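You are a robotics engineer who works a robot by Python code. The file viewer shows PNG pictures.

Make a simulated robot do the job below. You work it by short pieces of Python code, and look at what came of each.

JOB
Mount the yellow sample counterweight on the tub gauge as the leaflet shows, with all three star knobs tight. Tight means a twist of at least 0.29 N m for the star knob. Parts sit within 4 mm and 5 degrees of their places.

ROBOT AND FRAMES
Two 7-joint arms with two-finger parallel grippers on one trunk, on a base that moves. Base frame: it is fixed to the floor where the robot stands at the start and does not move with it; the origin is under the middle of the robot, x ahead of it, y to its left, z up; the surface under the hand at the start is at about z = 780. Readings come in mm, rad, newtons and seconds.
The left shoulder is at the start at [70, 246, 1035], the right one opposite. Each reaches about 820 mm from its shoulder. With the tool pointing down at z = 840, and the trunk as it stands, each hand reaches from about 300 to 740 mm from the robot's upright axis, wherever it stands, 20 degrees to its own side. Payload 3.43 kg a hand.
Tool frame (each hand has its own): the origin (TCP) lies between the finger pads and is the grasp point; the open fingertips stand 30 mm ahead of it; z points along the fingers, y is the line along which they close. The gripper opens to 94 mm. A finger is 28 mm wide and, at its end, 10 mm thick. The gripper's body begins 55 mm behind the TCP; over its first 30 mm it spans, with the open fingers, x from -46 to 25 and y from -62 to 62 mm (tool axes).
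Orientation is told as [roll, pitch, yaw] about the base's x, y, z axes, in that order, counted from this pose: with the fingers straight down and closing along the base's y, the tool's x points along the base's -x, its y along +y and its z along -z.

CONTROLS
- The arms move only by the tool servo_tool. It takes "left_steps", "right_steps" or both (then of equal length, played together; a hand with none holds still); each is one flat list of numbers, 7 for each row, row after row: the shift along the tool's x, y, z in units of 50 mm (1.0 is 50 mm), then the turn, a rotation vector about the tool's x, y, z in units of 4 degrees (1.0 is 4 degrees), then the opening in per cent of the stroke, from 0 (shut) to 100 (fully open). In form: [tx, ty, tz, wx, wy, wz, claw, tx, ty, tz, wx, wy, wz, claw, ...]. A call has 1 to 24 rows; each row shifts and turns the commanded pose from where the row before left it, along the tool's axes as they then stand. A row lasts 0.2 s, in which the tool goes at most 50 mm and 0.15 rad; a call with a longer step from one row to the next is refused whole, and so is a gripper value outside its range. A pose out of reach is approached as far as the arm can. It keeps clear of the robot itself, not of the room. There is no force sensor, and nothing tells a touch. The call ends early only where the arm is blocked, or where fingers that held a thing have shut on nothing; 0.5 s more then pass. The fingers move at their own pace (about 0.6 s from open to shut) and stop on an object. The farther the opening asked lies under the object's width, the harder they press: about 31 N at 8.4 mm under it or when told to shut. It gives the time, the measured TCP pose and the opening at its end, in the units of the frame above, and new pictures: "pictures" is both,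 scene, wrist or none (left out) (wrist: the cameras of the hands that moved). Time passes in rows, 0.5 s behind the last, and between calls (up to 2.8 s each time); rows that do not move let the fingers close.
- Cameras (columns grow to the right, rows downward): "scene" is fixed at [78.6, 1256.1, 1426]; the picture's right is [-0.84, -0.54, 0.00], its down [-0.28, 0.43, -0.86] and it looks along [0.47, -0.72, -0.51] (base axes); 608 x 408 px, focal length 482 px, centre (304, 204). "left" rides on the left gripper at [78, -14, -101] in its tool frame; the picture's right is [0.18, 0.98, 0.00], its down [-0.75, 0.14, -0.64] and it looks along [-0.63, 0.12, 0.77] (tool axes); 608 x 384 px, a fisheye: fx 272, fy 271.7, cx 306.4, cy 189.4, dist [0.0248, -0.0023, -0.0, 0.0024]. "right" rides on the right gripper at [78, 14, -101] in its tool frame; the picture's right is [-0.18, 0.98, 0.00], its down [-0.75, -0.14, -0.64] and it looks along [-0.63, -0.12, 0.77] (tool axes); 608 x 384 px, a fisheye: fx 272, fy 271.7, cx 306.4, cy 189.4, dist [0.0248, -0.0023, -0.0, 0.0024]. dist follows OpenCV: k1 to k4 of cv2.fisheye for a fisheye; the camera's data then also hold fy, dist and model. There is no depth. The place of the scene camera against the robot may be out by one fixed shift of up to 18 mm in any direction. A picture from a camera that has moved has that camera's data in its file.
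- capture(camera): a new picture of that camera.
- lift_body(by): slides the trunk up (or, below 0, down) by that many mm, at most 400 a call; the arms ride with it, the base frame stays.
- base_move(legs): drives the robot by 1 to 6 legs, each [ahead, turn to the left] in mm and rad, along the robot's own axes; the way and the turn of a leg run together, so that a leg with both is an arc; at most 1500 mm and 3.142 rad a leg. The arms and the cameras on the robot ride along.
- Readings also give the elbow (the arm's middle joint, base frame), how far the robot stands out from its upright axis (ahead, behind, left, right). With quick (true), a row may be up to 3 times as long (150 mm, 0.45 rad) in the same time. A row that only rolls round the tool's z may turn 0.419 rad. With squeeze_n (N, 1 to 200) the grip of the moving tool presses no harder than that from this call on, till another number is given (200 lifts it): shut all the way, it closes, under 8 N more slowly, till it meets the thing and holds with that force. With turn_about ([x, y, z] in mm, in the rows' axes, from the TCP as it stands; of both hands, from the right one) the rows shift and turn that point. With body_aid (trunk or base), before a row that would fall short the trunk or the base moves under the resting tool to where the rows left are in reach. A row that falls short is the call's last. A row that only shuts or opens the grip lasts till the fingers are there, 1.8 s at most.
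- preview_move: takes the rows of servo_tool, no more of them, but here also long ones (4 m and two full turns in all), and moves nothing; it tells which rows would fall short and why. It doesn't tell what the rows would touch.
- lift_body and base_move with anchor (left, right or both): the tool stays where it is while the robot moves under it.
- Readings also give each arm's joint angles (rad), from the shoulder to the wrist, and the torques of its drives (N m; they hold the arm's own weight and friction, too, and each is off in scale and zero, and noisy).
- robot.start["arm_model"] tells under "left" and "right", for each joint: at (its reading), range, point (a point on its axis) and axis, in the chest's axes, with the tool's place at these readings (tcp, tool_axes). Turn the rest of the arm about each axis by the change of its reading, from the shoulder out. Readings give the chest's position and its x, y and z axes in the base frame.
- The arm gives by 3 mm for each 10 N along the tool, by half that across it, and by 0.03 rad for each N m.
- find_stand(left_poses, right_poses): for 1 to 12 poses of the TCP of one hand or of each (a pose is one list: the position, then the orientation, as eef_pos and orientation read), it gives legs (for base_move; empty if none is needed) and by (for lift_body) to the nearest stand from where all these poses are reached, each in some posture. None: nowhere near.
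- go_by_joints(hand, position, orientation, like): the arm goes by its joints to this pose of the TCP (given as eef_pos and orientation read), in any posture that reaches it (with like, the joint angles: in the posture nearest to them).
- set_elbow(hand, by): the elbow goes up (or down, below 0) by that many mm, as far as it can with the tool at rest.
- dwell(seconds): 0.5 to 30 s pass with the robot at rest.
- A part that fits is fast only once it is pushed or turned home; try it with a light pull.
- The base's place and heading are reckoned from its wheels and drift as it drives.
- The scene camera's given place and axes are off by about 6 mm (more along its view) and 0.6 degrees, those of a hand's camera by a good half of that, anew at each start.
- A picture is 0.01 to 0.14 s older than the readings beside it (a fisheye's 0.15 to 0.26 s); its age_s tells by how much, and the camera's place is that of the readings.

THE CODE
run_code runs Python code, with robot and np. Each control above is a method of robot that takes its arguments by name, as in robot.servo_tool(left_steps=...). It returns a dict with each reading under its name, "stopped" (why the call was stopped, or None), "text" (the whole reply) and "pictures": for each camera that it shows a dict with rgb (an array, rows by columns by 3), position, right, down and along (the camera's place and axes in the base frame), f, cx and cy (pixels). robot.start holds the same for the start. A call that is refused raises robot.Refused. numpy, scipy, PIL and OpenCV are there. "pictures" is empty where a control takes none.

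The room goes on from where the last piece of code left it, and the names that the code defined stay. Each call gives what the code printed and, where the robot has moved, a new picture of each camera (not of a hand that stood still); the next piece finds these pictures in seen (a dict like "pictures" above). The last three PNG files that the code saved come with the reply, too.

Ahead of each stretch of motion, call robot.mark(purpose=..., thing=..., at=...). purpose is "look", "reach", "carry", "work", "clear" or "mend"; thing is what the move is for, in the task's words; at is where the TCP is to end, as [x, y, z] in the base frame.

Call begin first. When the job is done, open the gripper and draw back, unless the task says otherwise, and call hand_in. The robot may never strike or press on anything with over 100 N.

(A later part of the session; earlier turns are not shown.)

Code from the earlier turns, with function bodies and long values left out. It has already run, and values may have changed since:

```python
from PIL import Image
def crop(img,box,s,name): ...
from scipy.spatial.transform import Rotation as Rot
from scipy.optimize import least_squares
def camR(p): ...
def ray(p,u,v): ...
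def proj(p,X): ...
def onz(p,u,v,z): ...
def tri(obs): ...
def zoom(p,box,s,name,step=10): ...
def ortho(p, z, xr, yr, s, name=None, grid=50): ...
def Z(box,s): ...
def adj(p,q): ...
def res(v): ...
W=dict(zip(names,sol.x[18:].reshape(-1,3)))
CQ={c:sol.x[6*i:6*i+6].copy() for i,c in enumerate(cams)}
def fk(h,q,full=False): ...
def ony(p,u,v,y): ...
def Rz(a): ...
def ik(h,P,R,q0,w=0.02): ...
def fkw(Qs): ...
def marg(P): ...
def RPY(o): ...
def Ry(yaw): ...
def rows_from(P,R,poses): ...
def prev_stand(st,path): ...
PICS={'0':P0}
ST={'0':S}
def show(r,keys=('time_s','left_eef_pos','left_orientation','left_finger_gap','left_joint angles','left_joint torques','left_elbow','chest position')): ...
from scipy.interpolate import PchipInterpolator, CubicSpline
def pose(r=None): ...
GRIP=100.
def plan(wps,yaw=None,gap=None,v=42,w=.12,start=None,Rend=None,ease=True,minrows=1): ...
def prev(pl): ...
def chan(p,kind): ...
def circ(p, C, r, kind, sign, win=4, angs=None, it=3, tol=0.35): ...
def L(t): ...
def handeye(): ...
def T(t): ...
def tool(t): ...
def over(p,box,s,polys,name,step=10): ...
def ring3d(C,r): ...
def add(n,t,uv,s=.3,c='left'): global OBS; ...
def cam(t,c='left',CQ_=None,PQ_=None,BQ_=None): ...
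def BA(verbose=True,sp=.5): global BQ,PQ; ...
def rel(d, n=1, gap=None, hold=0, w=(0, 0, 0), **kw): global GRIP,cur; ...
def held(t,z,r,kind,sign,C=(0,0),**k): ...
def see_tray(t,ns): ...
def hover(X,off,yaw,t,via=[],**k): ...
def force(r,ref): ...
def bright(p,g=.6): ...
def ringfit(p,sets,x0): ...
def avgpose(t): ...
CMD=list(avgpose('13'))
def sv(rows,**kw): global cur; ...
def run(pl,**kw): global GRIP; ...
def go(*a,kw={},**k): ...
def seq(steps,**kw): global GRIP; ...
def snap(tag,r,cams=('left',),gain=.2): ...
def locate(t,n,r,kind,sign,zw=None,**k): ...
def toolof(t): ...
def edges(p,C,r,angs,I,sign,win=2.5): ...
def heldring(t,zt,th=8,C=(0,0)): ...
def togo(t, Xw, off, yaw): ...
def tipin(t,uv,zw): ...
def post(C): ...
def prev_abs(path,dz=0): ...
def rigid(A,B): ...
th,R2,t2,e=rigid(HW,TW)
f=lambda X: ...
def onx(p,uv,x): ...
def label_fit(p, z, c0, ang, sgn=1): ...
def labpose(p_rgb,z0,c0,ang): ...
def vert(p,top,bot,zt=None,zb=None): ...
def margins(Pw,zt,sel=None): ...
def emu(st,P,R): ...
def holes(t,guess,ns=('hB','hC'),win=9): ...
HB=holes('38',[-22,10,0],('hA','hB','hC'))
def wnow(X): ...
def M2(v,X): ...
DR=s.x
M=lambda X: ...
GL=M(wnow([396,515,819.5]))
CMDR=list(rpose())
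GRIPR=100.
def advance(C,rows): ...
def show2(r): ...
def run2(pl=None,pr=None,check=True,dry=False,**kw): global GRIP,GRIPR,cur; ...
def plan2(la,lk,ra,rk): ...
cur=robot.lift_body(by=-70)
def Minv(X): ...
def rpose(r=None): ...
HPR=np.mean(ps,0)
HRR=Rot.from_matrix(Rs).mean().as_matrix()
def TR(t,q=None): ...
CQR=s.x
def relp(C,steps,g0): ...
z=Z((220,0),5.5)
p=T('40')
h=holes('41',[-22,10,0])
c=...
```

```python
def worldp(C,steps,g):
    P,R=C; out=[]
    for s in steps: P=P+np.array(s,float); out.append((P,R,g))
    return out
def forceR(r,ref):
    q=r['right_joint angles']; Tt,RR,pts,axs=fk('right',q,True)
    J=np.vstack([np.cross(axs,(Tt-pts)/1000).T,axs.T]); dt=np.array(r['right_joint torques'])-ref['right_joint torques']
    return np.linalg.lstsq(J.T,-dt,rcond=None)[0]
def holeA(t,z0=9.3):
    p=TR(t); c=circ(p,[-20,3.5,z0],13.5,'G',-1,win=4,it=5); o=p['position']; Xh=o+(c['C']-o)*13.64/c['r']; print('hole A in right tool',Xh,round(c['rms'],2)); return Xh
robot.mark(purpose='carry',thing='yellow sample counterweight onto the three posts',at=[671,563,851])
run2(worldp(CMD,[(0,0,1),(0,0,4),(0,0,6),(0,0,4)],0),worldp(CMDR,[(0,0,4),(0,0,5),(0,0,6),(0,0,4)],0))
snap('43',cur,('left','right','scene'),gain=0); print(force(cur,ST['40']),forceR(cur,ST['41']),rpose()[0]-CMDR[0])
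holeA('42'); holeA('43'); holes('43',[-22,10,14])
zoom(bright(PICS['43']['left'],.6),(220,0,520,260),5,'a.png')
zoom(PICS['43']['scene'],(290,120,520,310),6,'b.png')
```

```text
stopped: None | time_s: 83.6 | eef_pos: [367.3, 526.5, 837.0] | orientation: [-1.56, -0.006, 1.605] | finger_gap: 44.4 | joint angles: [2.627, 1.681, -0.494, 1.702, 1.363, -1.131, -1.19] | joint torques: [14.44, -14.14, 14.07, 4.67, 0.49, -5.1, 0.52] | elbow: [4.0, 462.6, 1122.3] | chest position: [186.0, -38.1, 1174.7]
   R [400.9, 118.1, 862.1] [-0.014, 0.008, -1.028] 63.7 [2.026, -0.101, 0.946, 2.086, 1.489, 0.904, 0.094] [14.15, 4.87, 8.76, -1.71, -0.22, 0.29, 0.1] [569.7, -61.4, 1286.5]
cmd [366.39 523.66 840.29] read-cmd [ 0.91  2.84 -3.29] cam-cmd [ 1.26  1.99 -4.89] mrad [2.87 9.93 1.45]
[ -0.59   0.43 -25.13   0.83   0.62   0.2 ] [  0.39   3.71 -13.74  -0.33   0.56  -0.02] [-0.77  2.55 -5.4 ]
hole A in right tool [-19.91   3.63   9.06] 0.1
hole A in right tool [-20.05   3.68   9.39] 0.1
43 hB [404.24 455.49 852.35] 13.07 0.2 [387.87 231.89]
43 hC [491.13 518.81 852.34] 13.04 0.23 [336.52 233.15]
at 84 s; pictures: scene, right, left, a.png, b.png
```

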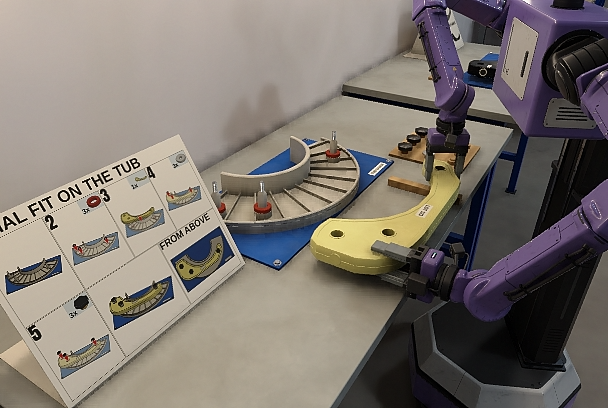

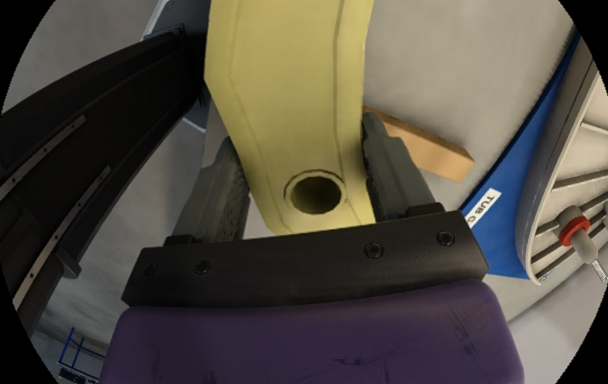

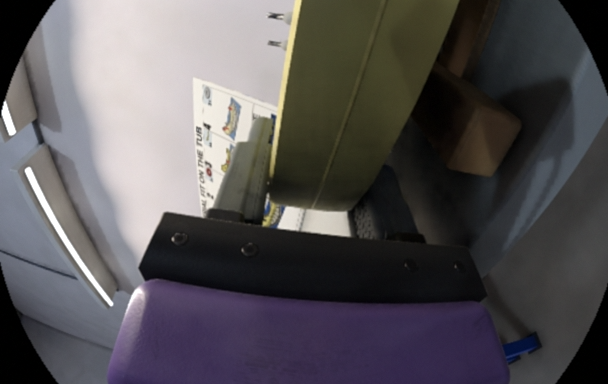

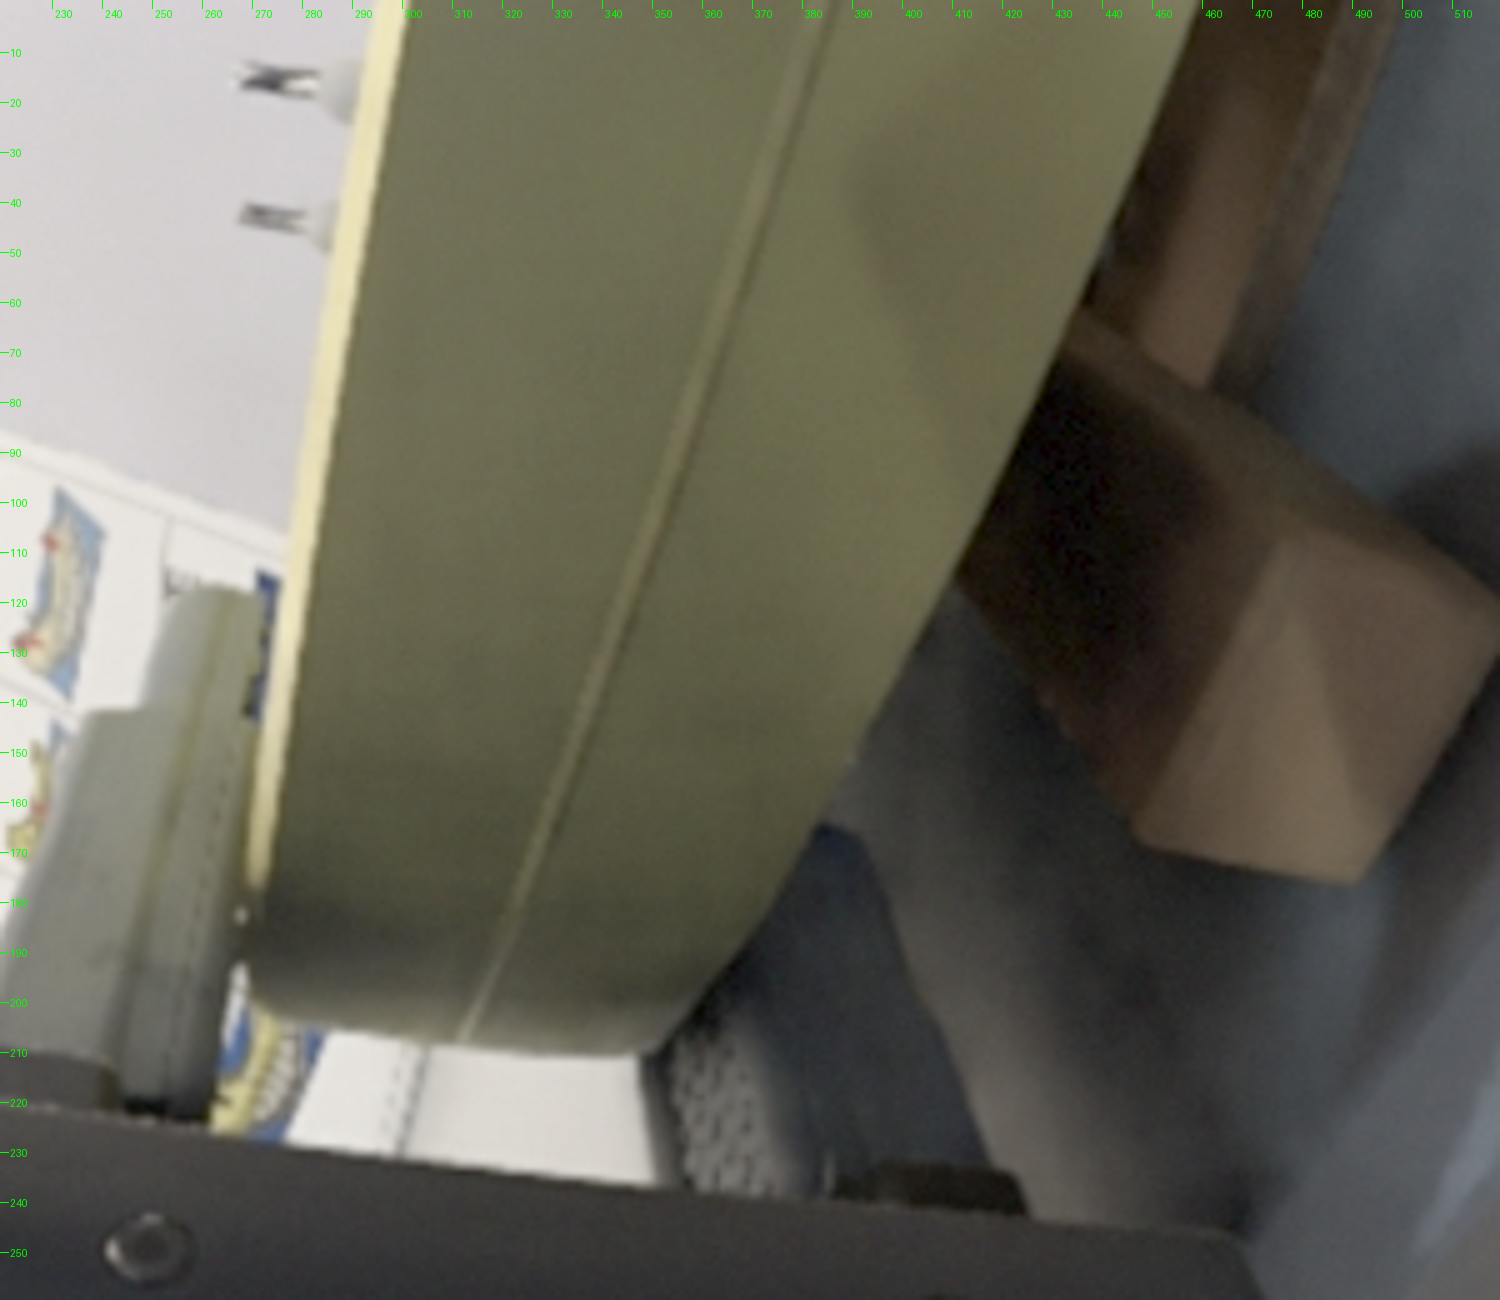

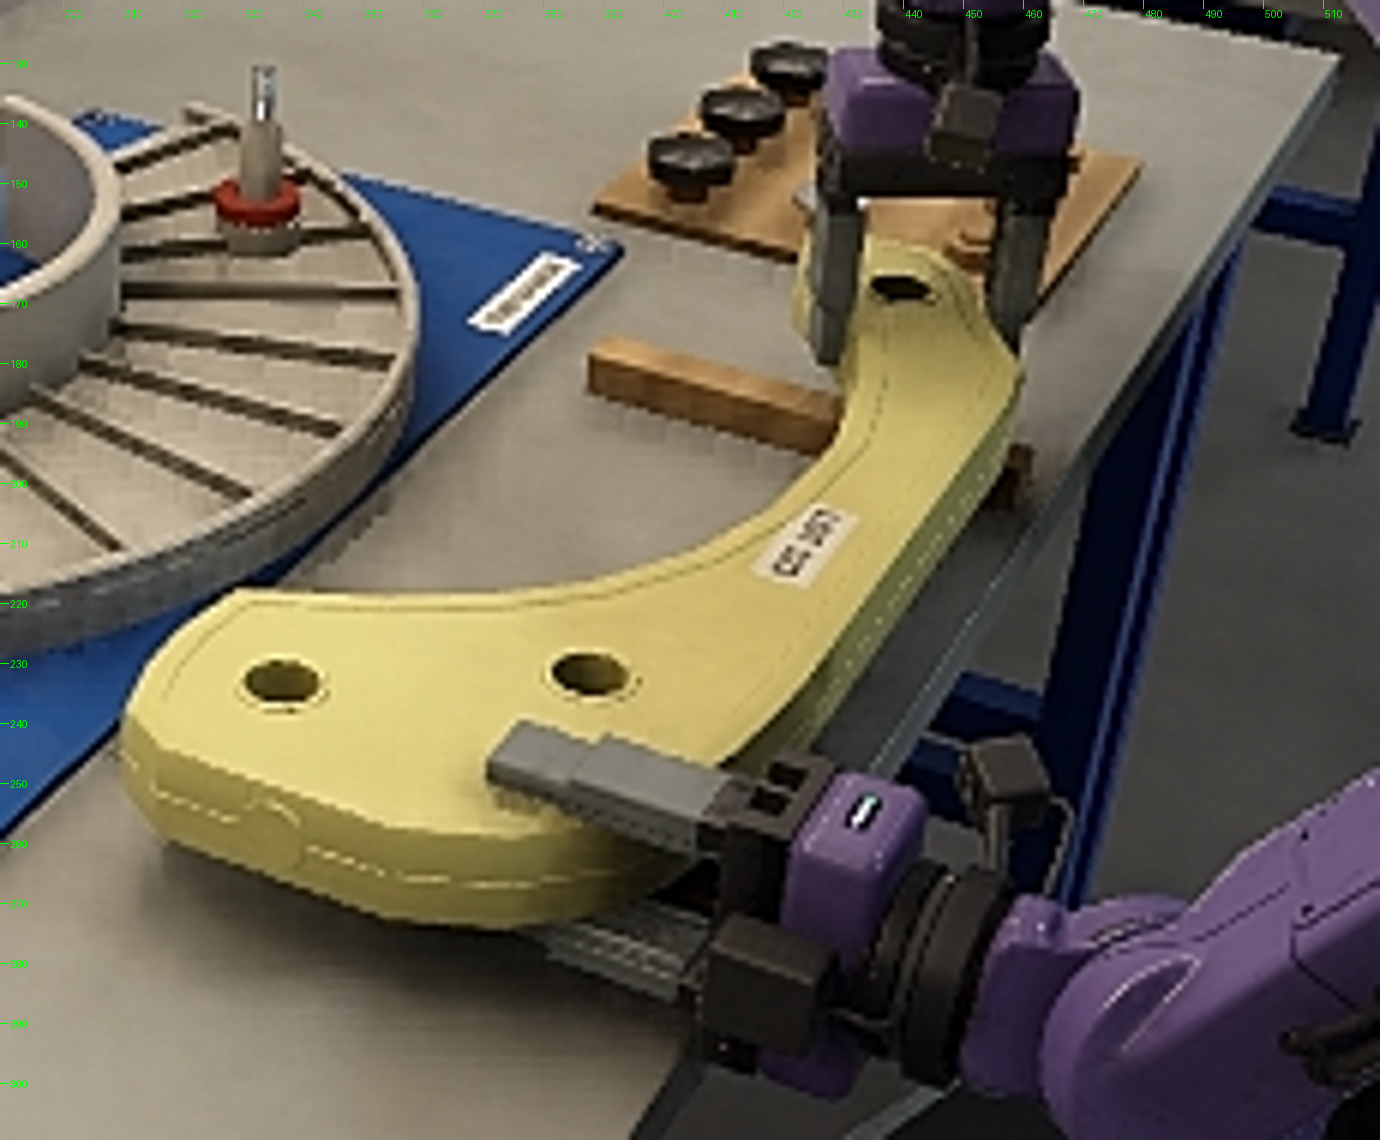

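```python
def pl_of(Xw):  # weight-frame point -> its place on the gauge (map frame)
    Xw=np.array(Xw,float).copy(); Xw[:2]=R2@Xw[:2]+t2; return Xw
dL=M(pl_of([396,515,0]))-M(wnow([396,515,0]))-[1.5,3,0]; dR=M(pl_of([423.8,104.3,0]))-M(wnow([423.8,104.3,0]))-[1.5,3,0]; print(dL,dR)
def carry(wps,v,dL,dR):
    pts=np.array([(0,0)]+wps,float); Lh=np.linalg.norm(dL[:2]); d=np.r_[0,np.cumsum(np.linalg.norm(np.diff(pts*[Lh,1],axis=0),axis=1))]
    f=PchipInterpolator(d,pts); n=int(np.ceil(d[-1]/v))+2; wt=np.ones(n); wt[[0,-1]]=.33; wt[[1,-2]]=.67; u=np.cumsum(wt)/wt.sum()
    F=f(u*d[-1])
    return [(CMD[0]+dL*a+[0,0,h],CMD[1],0) for a,h in F],[(CMDR[0]+dR*a+[0,0,h],CMDR[1],0) for a,h in F]
L0=CMD[0].copy(); R0=CMDR[0].copy()
pl,pr=carry([(.04,25),(.2,78),(.42,104),(.84,108)],24,dL,dR); print(len(pl))
run2(pl,pr)
snap('44',cur,('left','right','scene'),gain=0); print(rpose()[0]-CMDR[0])
holeA('44')
zoom(PICS['44']['scene'],(170,40,420,250),5.5,'a.png')
```

```text
[302.79  35.73   0.  ] [301.51  35.62   0.  ]
15
stopped: None | time_s: 87.5 | eef_pos: [625.1, 555.2, 943.9] | orientation: [-1.559, 0.002, 1.602] | finger_gap: 44.8 | joint angles: [1.78, 0.899, 0.534, 1.468, 2.025, -0.972, -1.234] | joint torques: [28.42, -5.22, 17.24, -2.85, -0.22, -5.2, 0.32] | elbow: [206.6, 487.6, 1189.7] | chest position: [189.3, -38.8, 1175.4]
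   R [657.6, 147.0, 970.9] [-0.032, 0.006, -1.022] 63.7 [2.086, 0.269, 0.906, 1.597, 1.775, 1.316, -0.997] [22.37, 1.39, 12.95, -7.16, -0.29, -1.1, 0.18] [616.3, -161.5, 1301.2]
cmd [620.73 553.67 948.29] read-cmd [ 4.37  1.53 -4.39] cam-cmd [ 2.77 -0.53 -7.28] mrad [-4.5  10.58 -1.11]
[ 2.66  1.53 -4.6 ]
hole A in right tool [-19.96   3.63   9.53] 0.1
at 88 s; pictures: scene, right, left, a.png
```

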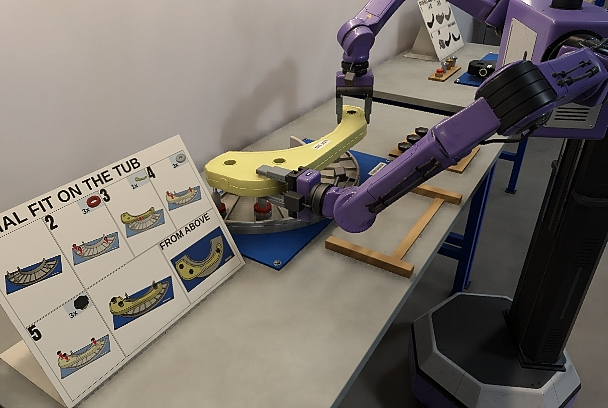

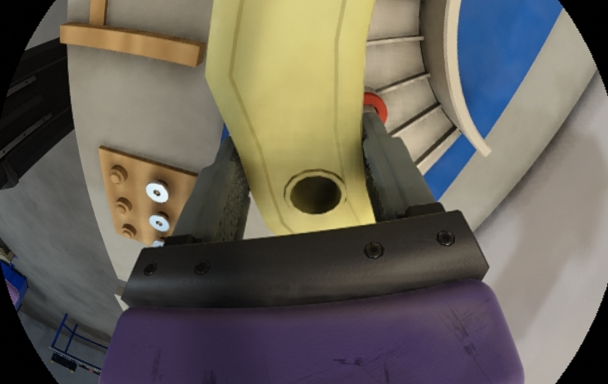

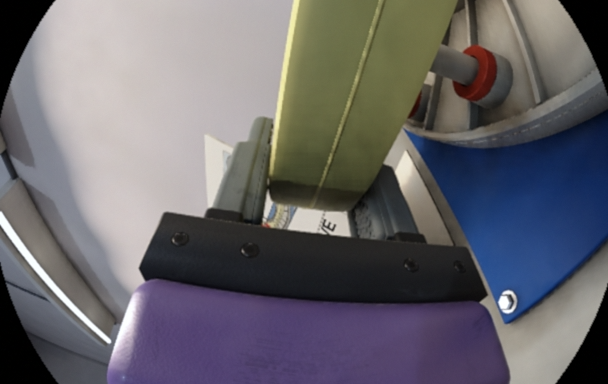

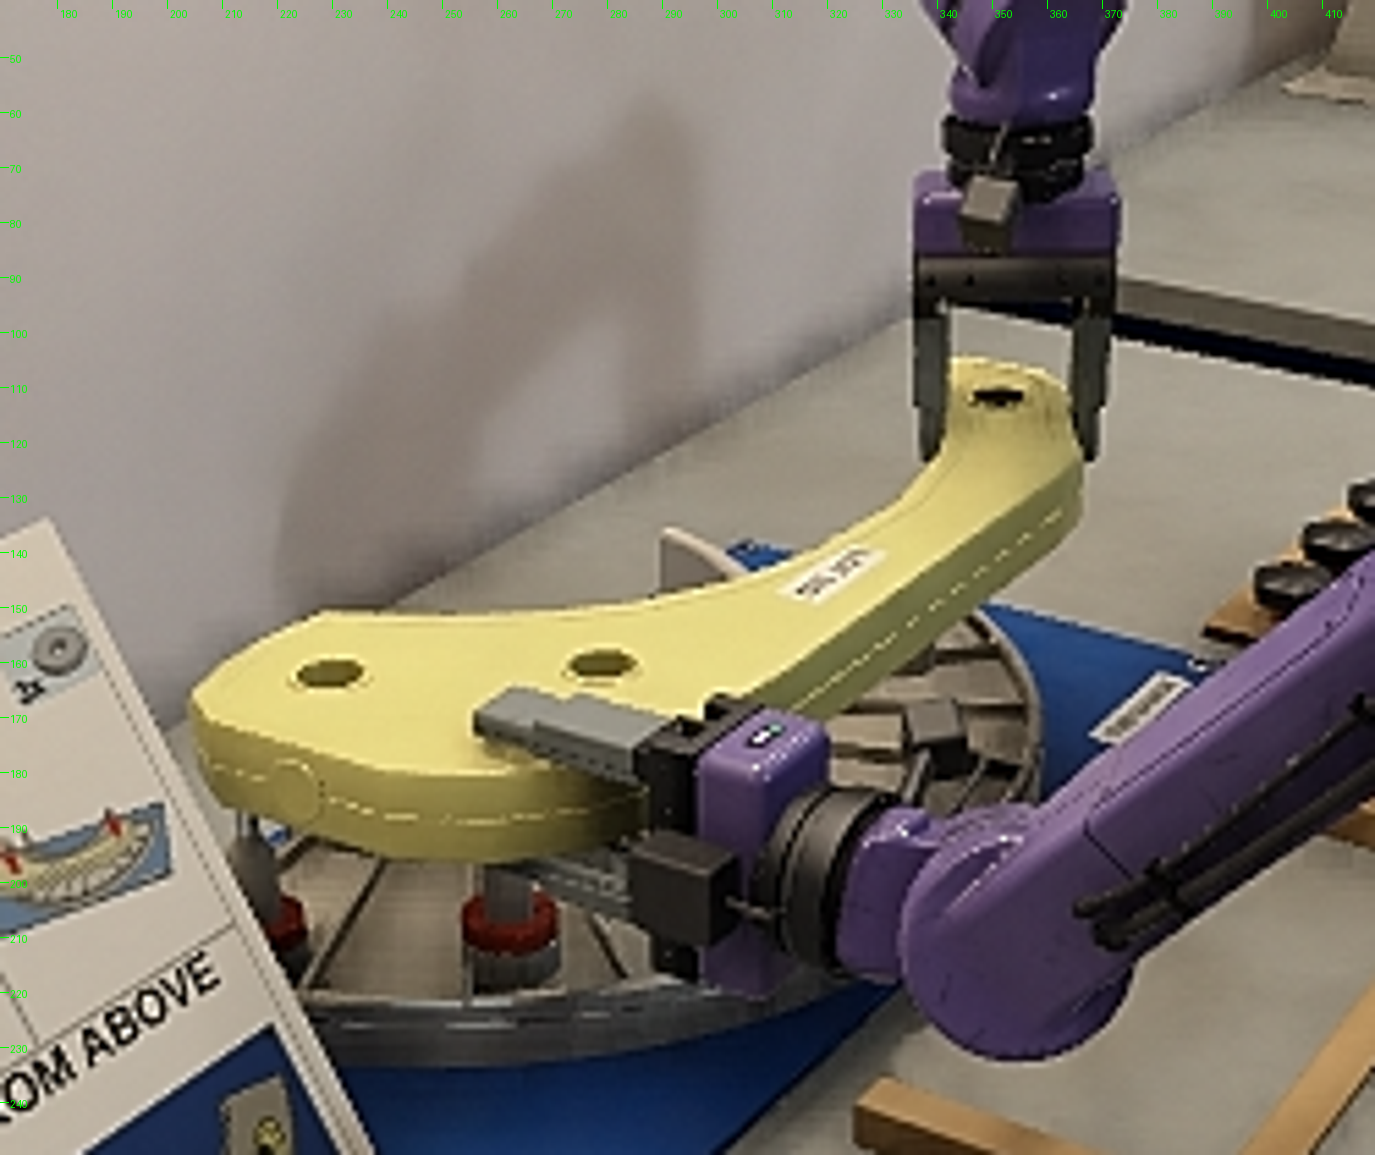

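```python
def toolR(t):
    p=adj(PICS[t]['right'],np.zeros(6)); R=camR(p)@HRR.T; P1,R1=rpose(ST[t]); return (p['position']-R@HPR+P1)/2,Rot.from_matrix([R,R1]).mean().as_matrix()
HN=['hA','hB','hC']; HREST=np.array([wnow(W[n]) for n in HN]); BIAS=np.array([HB[n] for n in HN])-HREST; print(BIAS)
Lr=Minv((avgpose('42')[0])); Rr=Minv((toolR('42')[0]+toolR('41')[0])/2); cen=HREST.mean(0); TIPS=np.array([W['tip'+k] for k in 'ABC'])
def wfit(t,use='ABC',uvs=None):
    Ln=Minv(avgpose(t)[0]); Rn=Minv(toolR(t)[0])-[0,0,.45]; wl=Rot.from_matrix(avgpose(t)[1]@avgpose('42')[1].T).as_rotvec()
    tr=lambda v,X:Rot.from_rotvec(v[3:]).apply(np.array(X)-cen)+cen+v[:3]
    base=lambda v:np.r_[(tr(v,Lr)-Ln)/1.2,(tr(v,Rr)-Rn)/1.2,(v[4]-wl[1])/.008]
    v0=least_squares(base,np.zeros(6)).x; Hh=tr(v0,HREST); print('arms only: to tips',(TIPS-Hh).round(1).tolist())
    sc=cam(t,'scene'); ob={}
    for i,k in enumerate('ABC'):
        if k in use:
            c=circ(sc,Hh[i]+BIAS[i],13,'G',-1,win=7,it=5); ob[i]=c['uv']; print(k,c['C']-BIAS[i]-Hh[i],round(c['r'],1),round(c['rms'],2),end='; ')
    s=least_squares(lambda v:np.r_[base(v),np.concatenate([(proj(sc,tr(v,HREST[i])+BIAS[i])-ob[i])/.25 for i in ob])],v0); Hh=tr(s.x,HREST)
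    print('\nfit: to tips',(TIPS-Hh).round(1).tolist(),'rot mrad',s.x[3:]*1e3,'cost',round(s.cost,1)); return Hh,s.x,tr
Hh,v,tr=wfit('44')
def mapcam(t,c='left'):
    p=adj(PICS[t][c],CQ['left'] if c=='left' else CQR); p['position']=Minv(p['position'])
    for k in('right','down','along'): p[k]=p[k]@Rz(DR[2])
    return p
def post2(C): C=np.array(C); return [ring3d(C,4),ring3d(C-[0,0,33],10.5),ring3d(C-[0,0,67.4],10.5),ring3d(C-[0,0,67.4],21),ring3d(C-[0,0,75.4],21)]
over(bright(mapcam('44'),.7),(390,0,560,330),3.5,post2(W['tipB'])+[ring3d(W['scr2'],5)],'a.png')
over(bright(mapcam('44','right'),.7),(40,0,520,250),3.2,post2(W['tipA'])+[ring3d(W['wash1'],18),ring3d(W['wash2'],18),ring3d(W['bat1'],1),ring3d(W['tc1'],1)],'b.png',20)
```

```text
[[-1.28  0.04  0.  ]
 [-0.87 -0.93  0.  ]
 [-0.36 -0.6   0.  ]]
arms only: to tips [[46.2, 6.6, -65.2], [45.7, 6.5, -63.7], [45.5, 6.7, -62.6]]
A [0.2  0.76 0.  ] 12.5 0.45; B [-0.97  2.29  0.  ] 12.9 0.36; C [-4.37  5.66  0.  ] 12.9 0.3; 
fit: to tips [[45.9, 6.1, -65.1], [45.5, 6.0, -62.3], [45.4, 6.2, -60.0]] rot mrad [-8.71 20.7  -4.51] cost 2.7
at 88 s; pictures: a.png, b.png
```

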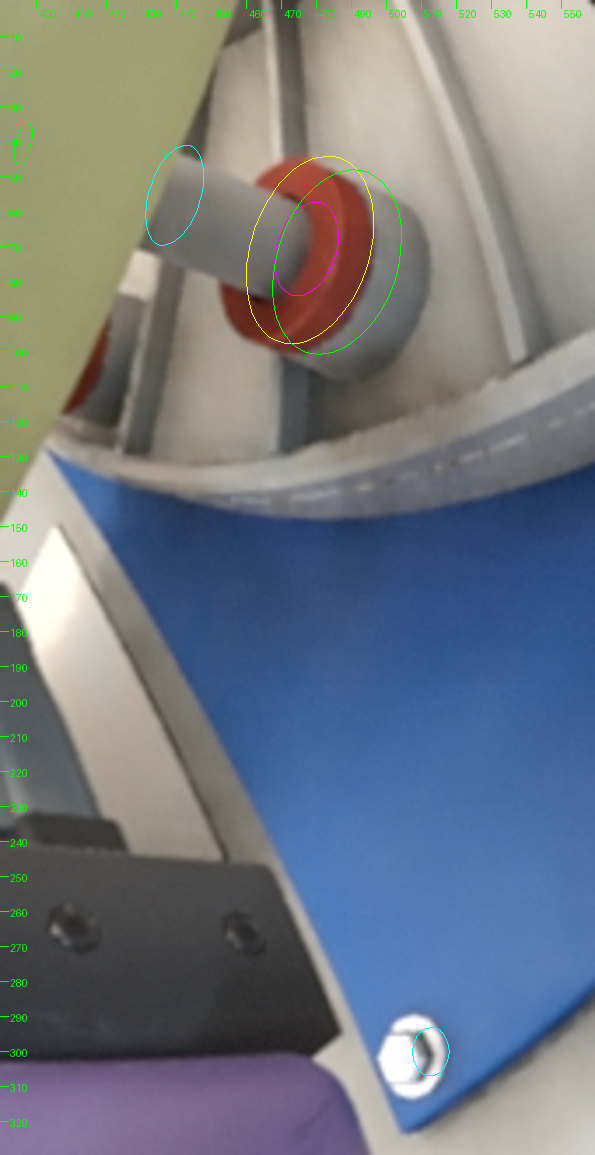

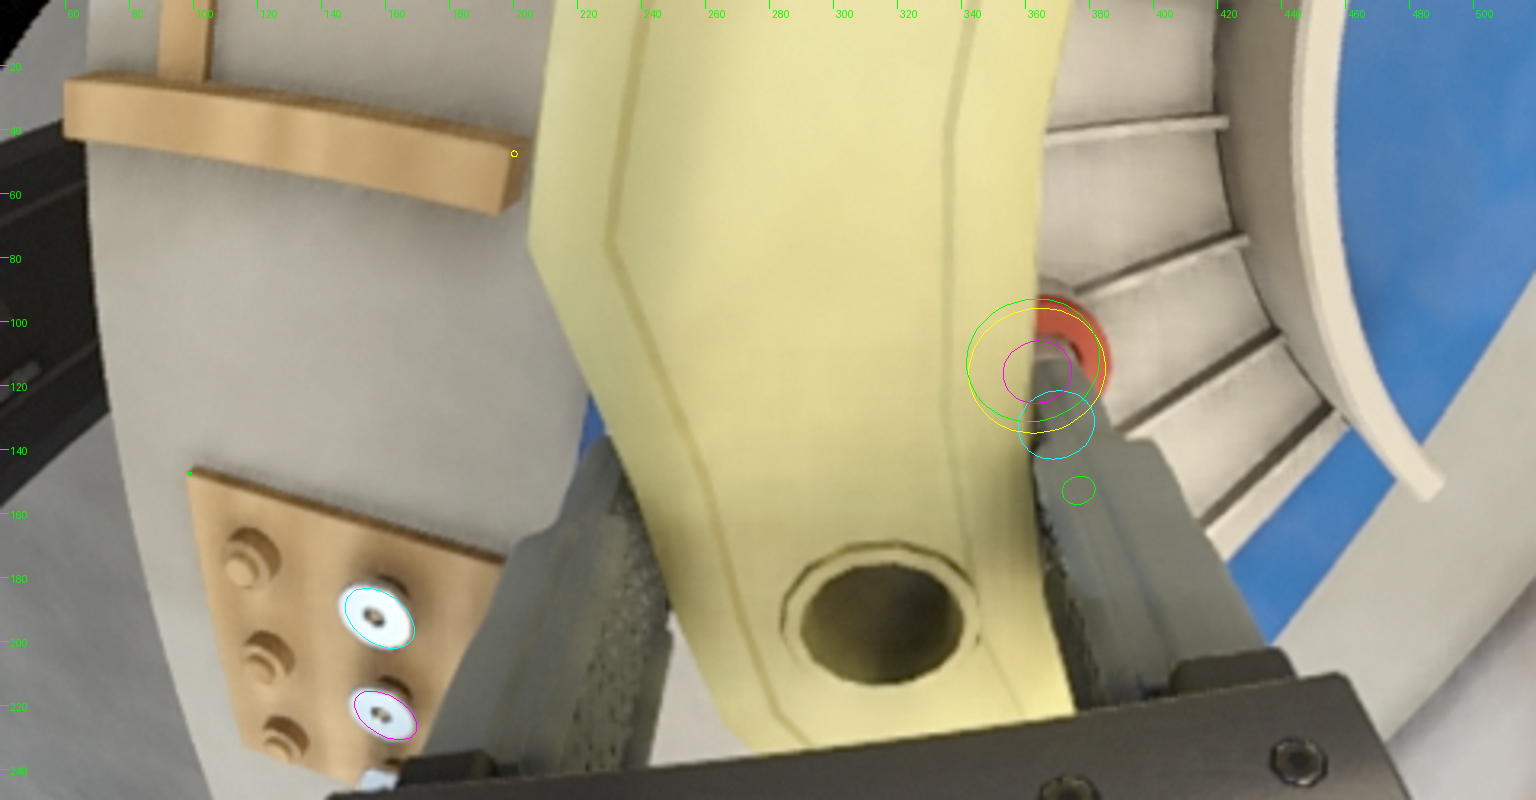

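```python
def pnp(p,pts,circles=(),sp=4,sr=.012):
    def f(q):
        pp=adj(p,q); r=[((proj(pp,X)-uv)/s) for X,uv,s in pts]
        for C,rad,uvs in circles:
            cu=proj(pp,np.array(C)+rad*np.c_[np.cos(AA),np.sin(AA),0*AA])
            for uv in uvs:
                j=np.linalg.norm(cu-uv,axis=1).argmin(); tg=cu[(j+1)%len(AA)]-cu[j-1]; tg/=np.linalg.norm(tg); dd=np.array(uv)-cu[j]; r.append([(dd[0]*tg[1]-dd[1]*tg[0])/.7])
        return np.concatenate(r+[q/[sp,sp,sp,sr,sr,sr]])
    s=least_squares(f,np.zeros(6),x_scale=[1,1,1,.003,.003,.003]); pp=adj(p,s.x)
    print('pnp shift',pp['position']-p['position'],'rot',camR(p)@s.x[3:]*1e3,'cost',round(s.cost,1)); return pp
AA=np.linspace(0,2*np.pi,720,endpoint=False)
zoom(bright(PICS['44']['left'],.7),(410,20,530,130),10,'a.png')
zoom(bright(PICS['44']['right'],.8),(340,70,410,140),12,'b.png')
im=Image.new('RGB',(1400,700)); im.paste(zoom(PICS['44']['left'],(185,115,235,165),14,None),(0,0)); im.paste(zoom(PICS['42']['left'],(170,60,220,110),14,None),(700,0)); im.save('c.png')
```

```text
at 88 s; pictures: a.png, b.png, c.png
```

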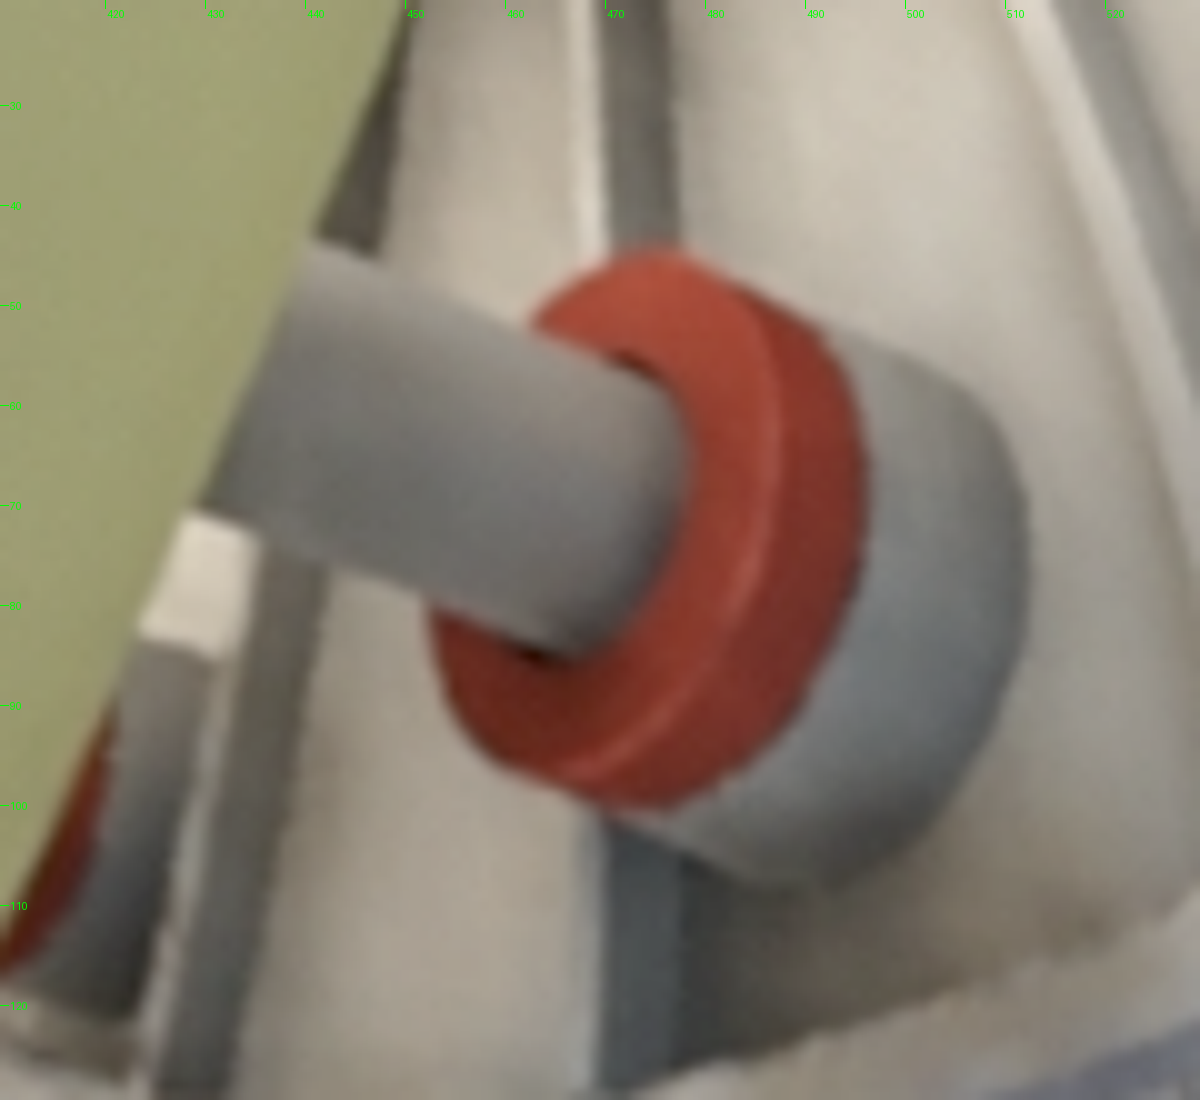

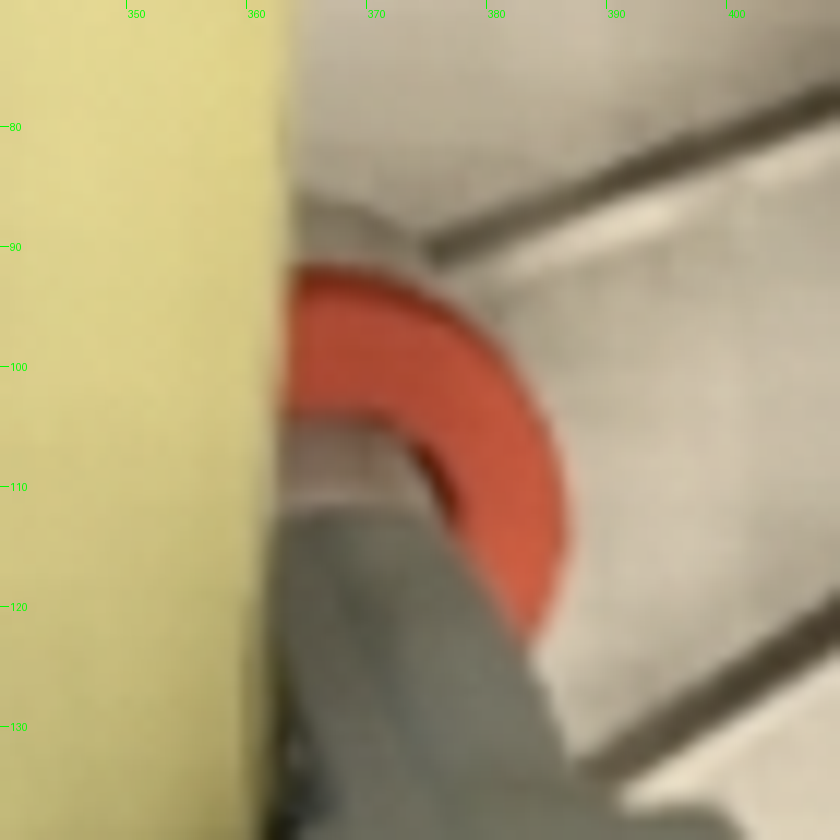

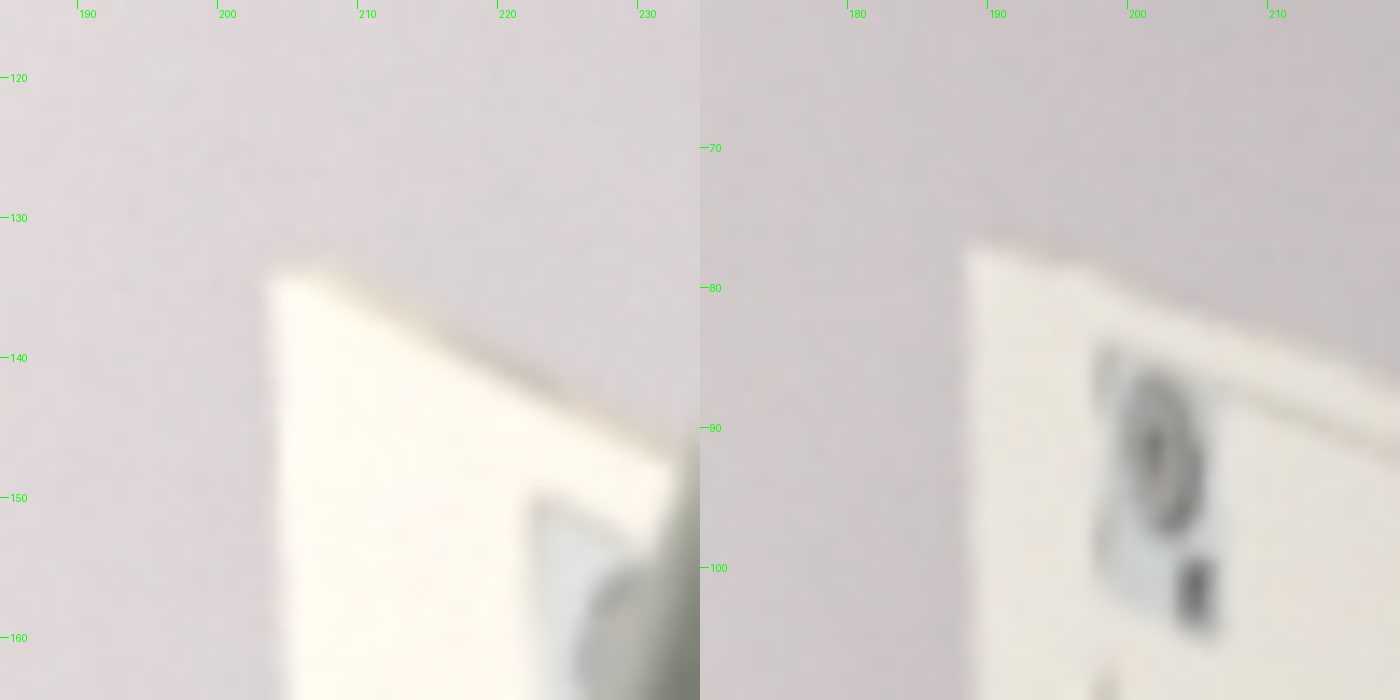

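```python
z5=Z((220,0),5); zc=Z((170,60),14); za=Z((410,20),10)
LT3=tri([(cam('0','scene'),178.7,134),(mapcam('42'),*zc(262,243)),(mapcam('44'),*Z((185,115),14)(262,272))]); print(LT3); LT3=LT3[0]
p42=pnp(mapcam('42'),[(W['tipB'],z5(197,80),.6),(W['tipC'],z5(214,218),.6),((337.7,482,798.5),z5(912,825),1.5),((337.7,482,778.5),z5(1172,882),1.5),((338.1,458,778.5),z5(1335,585),1.5),((338.1,458,798.5),z5(1090,482),2),(LT3,zc(262,243),1.5)])
Bx=W['tipB'][:2]
p44=pnp(mapcam('44'),[(W['scr2'],Z((390,0),3.5)(410,1057),1.5),(LT3,Z((185,115),14)(262,272),2)],[([*Bx,828.7],21,[za(*a) for a in [(530,322),(590,265),(660,246),(765,350),(781,450),(750,600),(680,720),(590,778),(490,760),(440,690),(425,610)]]),([*Bx,820.7],21,[za(*a) for a in [(850,380),(871,490),(848,620),(780,745),(670,810)]])])
def carryX(pa,pb,X): return pb['position']+camR(pb)@camR(pa).T@(X-pa['position'])
for i in (0,1,2): print('left cam: to tip',TIPS[i]-carryX(p42,p44,HREST[i]))
print(Rot.from_matrix(camR(p44)@camR(p42).T).as_rotvec()*1e3)
zb=Z((340,70),12); z3=Z((40,0),3.2); Ax=W['tipA'][:2]
pr44=pnp(mapcam('44','right'),[(W['wash1'],z3(375,616),.5),(W['wash2'],z3(382,714),.5),(W['tc1'],z3(188,471),.7),(W['bat1'],z3(520,147),1.2),(W['bat2'],z3(500,214),1.2)],[([*Ax,828.7],21,[zb(*a) for a in [(320,288),(420,300),(500,350),(555,440),(572,530),(550,620)]])])
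pt=TR('44'); XA=pr44['position']+camR(pr44)@camR(pt).T@(np.array([-19.96,3.63,9.5])-pt['position']); print('right cam: to tip',TIPS[0]-XA)
```

```text
(array([ 792.5 ,  636.01, 1044.19]), [array([ 0.2, -0.8]), array([0.6, 0. ]), array([0.1, 0.8])])
pnp shift [-0.37 -1.82  0.09] rot [-5.16  7.74 -2.04] cost 5.1
pnp shift [-1.77 -2.87 -5.52] rot [ 3.76 -1.54 -1.99] cost 6.8
left cam: to tip [ 46.97   7.23 -57.36]
left cam: to tip [ 47.13   7.1  -58.62]
left cam: to tip [ 47.09   7.16 -58.84]
[ 3.52  0.38 -2.81]
pnp shift [-0.52 -3.82 -1.88] rot [ 1.28 -0.44  2.44] cost 4.2
right cam: to tip [ 48.53   8.49 -63.19]
at 88 s; pictures: none, as the robot has not moved
```

```python
def both(dl,dr,fr,zs):
    dl=Rz(DR[2])@np.array(dl,float); dr=Rz(DR[2])@np.array(dr,float)
    run2(worldp(CMD,[dl*f+[0,0,z] for f,z in zip(fr,zs)],0),worldp(CMDR,[dr*f+[0,0,z] for f,z in zip(fr,zs)],0))
both((46,6.8,0),(47,7.3,-3),[.15,.35,.35,.15],[-1,-3,-3,-3])
snap('45',cur,('left','right','scene'),gain=0); holeA('45')
Hh,v,tr=wfit('45')
zoom(bright(PICS['45']['left'],.7),(400,10,560,170),7,'a.png')
zoom(PICS['45']['scene'],(170,60,400,250),6,'b.png')
over(bright(mapcam('45','right'),.7),(40,0,520,250),3.2,post2(W['tipA'])+[ring3d(W['wash1'],18),ring3d(W['wash2'],18),ring3d(W['bat1'],1),ring3d(W['tc1'],1),ring3d(W['scr1'],4)],'c.png',20)
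```

```text
stopped: None | time_s: 88.9 | eef_pos: [670.4, 563.2, 929.3] | orientation: [-1.559, 0.001, 1.602] | finger_gap: 44.8 | joint angles: [1.655, 0.747, 0.604, 1.244, 2.04, -0.96, -1.145] | joint torques: [31.32, -5.39, 16.3, -4.77, 0.18, -5.25, 0.47] | elbow: [248.9, 477.0, 1169.8] | chest position: [189.7, -38.5, 1175.5]
   R [702.5, 154.4, 957.8] [-0.032, 0.006, -1.022] 63.7 [2.004, 0.236, 0.888, 1.408, 1.778, 1.351, -1.14] [24.05, 1.34, 12.76, -7.47, -0.23, -1.23, 0.27] [619.2, -148.7, 1277.8]
cmd [666.65 561.04 938.29] read-cmd [ 3.75  2.16 -8.99] cam-cmd [ 2.97  0.57 -9.7 ] mrad [-1.92 10.34 -1.12]
hole A in right tool [-20.13   3.64   9.68] 0.1
arms only: to tips [[0.3, -0.7, -51.5], [-0.2, -0.8, -50.2], [-0.3, -0.6, -49.2]]
A [-0.88  1.6   0.  ] 12.6 0.46; B [-0.47  1.38  0.  ] 12.9 0.38; C [-3.77  3.83  0.  ] 12.5 0.51; 
fit: to tips [[0.4, -0.9, -51.1], [-0.2, -1.0, -49.2], [-0.4, -0.8, -47.2]] rot mrad [-6.17 18.78 -5.07] cost 2.2
at 89 s; pictures: scene, right, left, a.png, b.png, c.png
```

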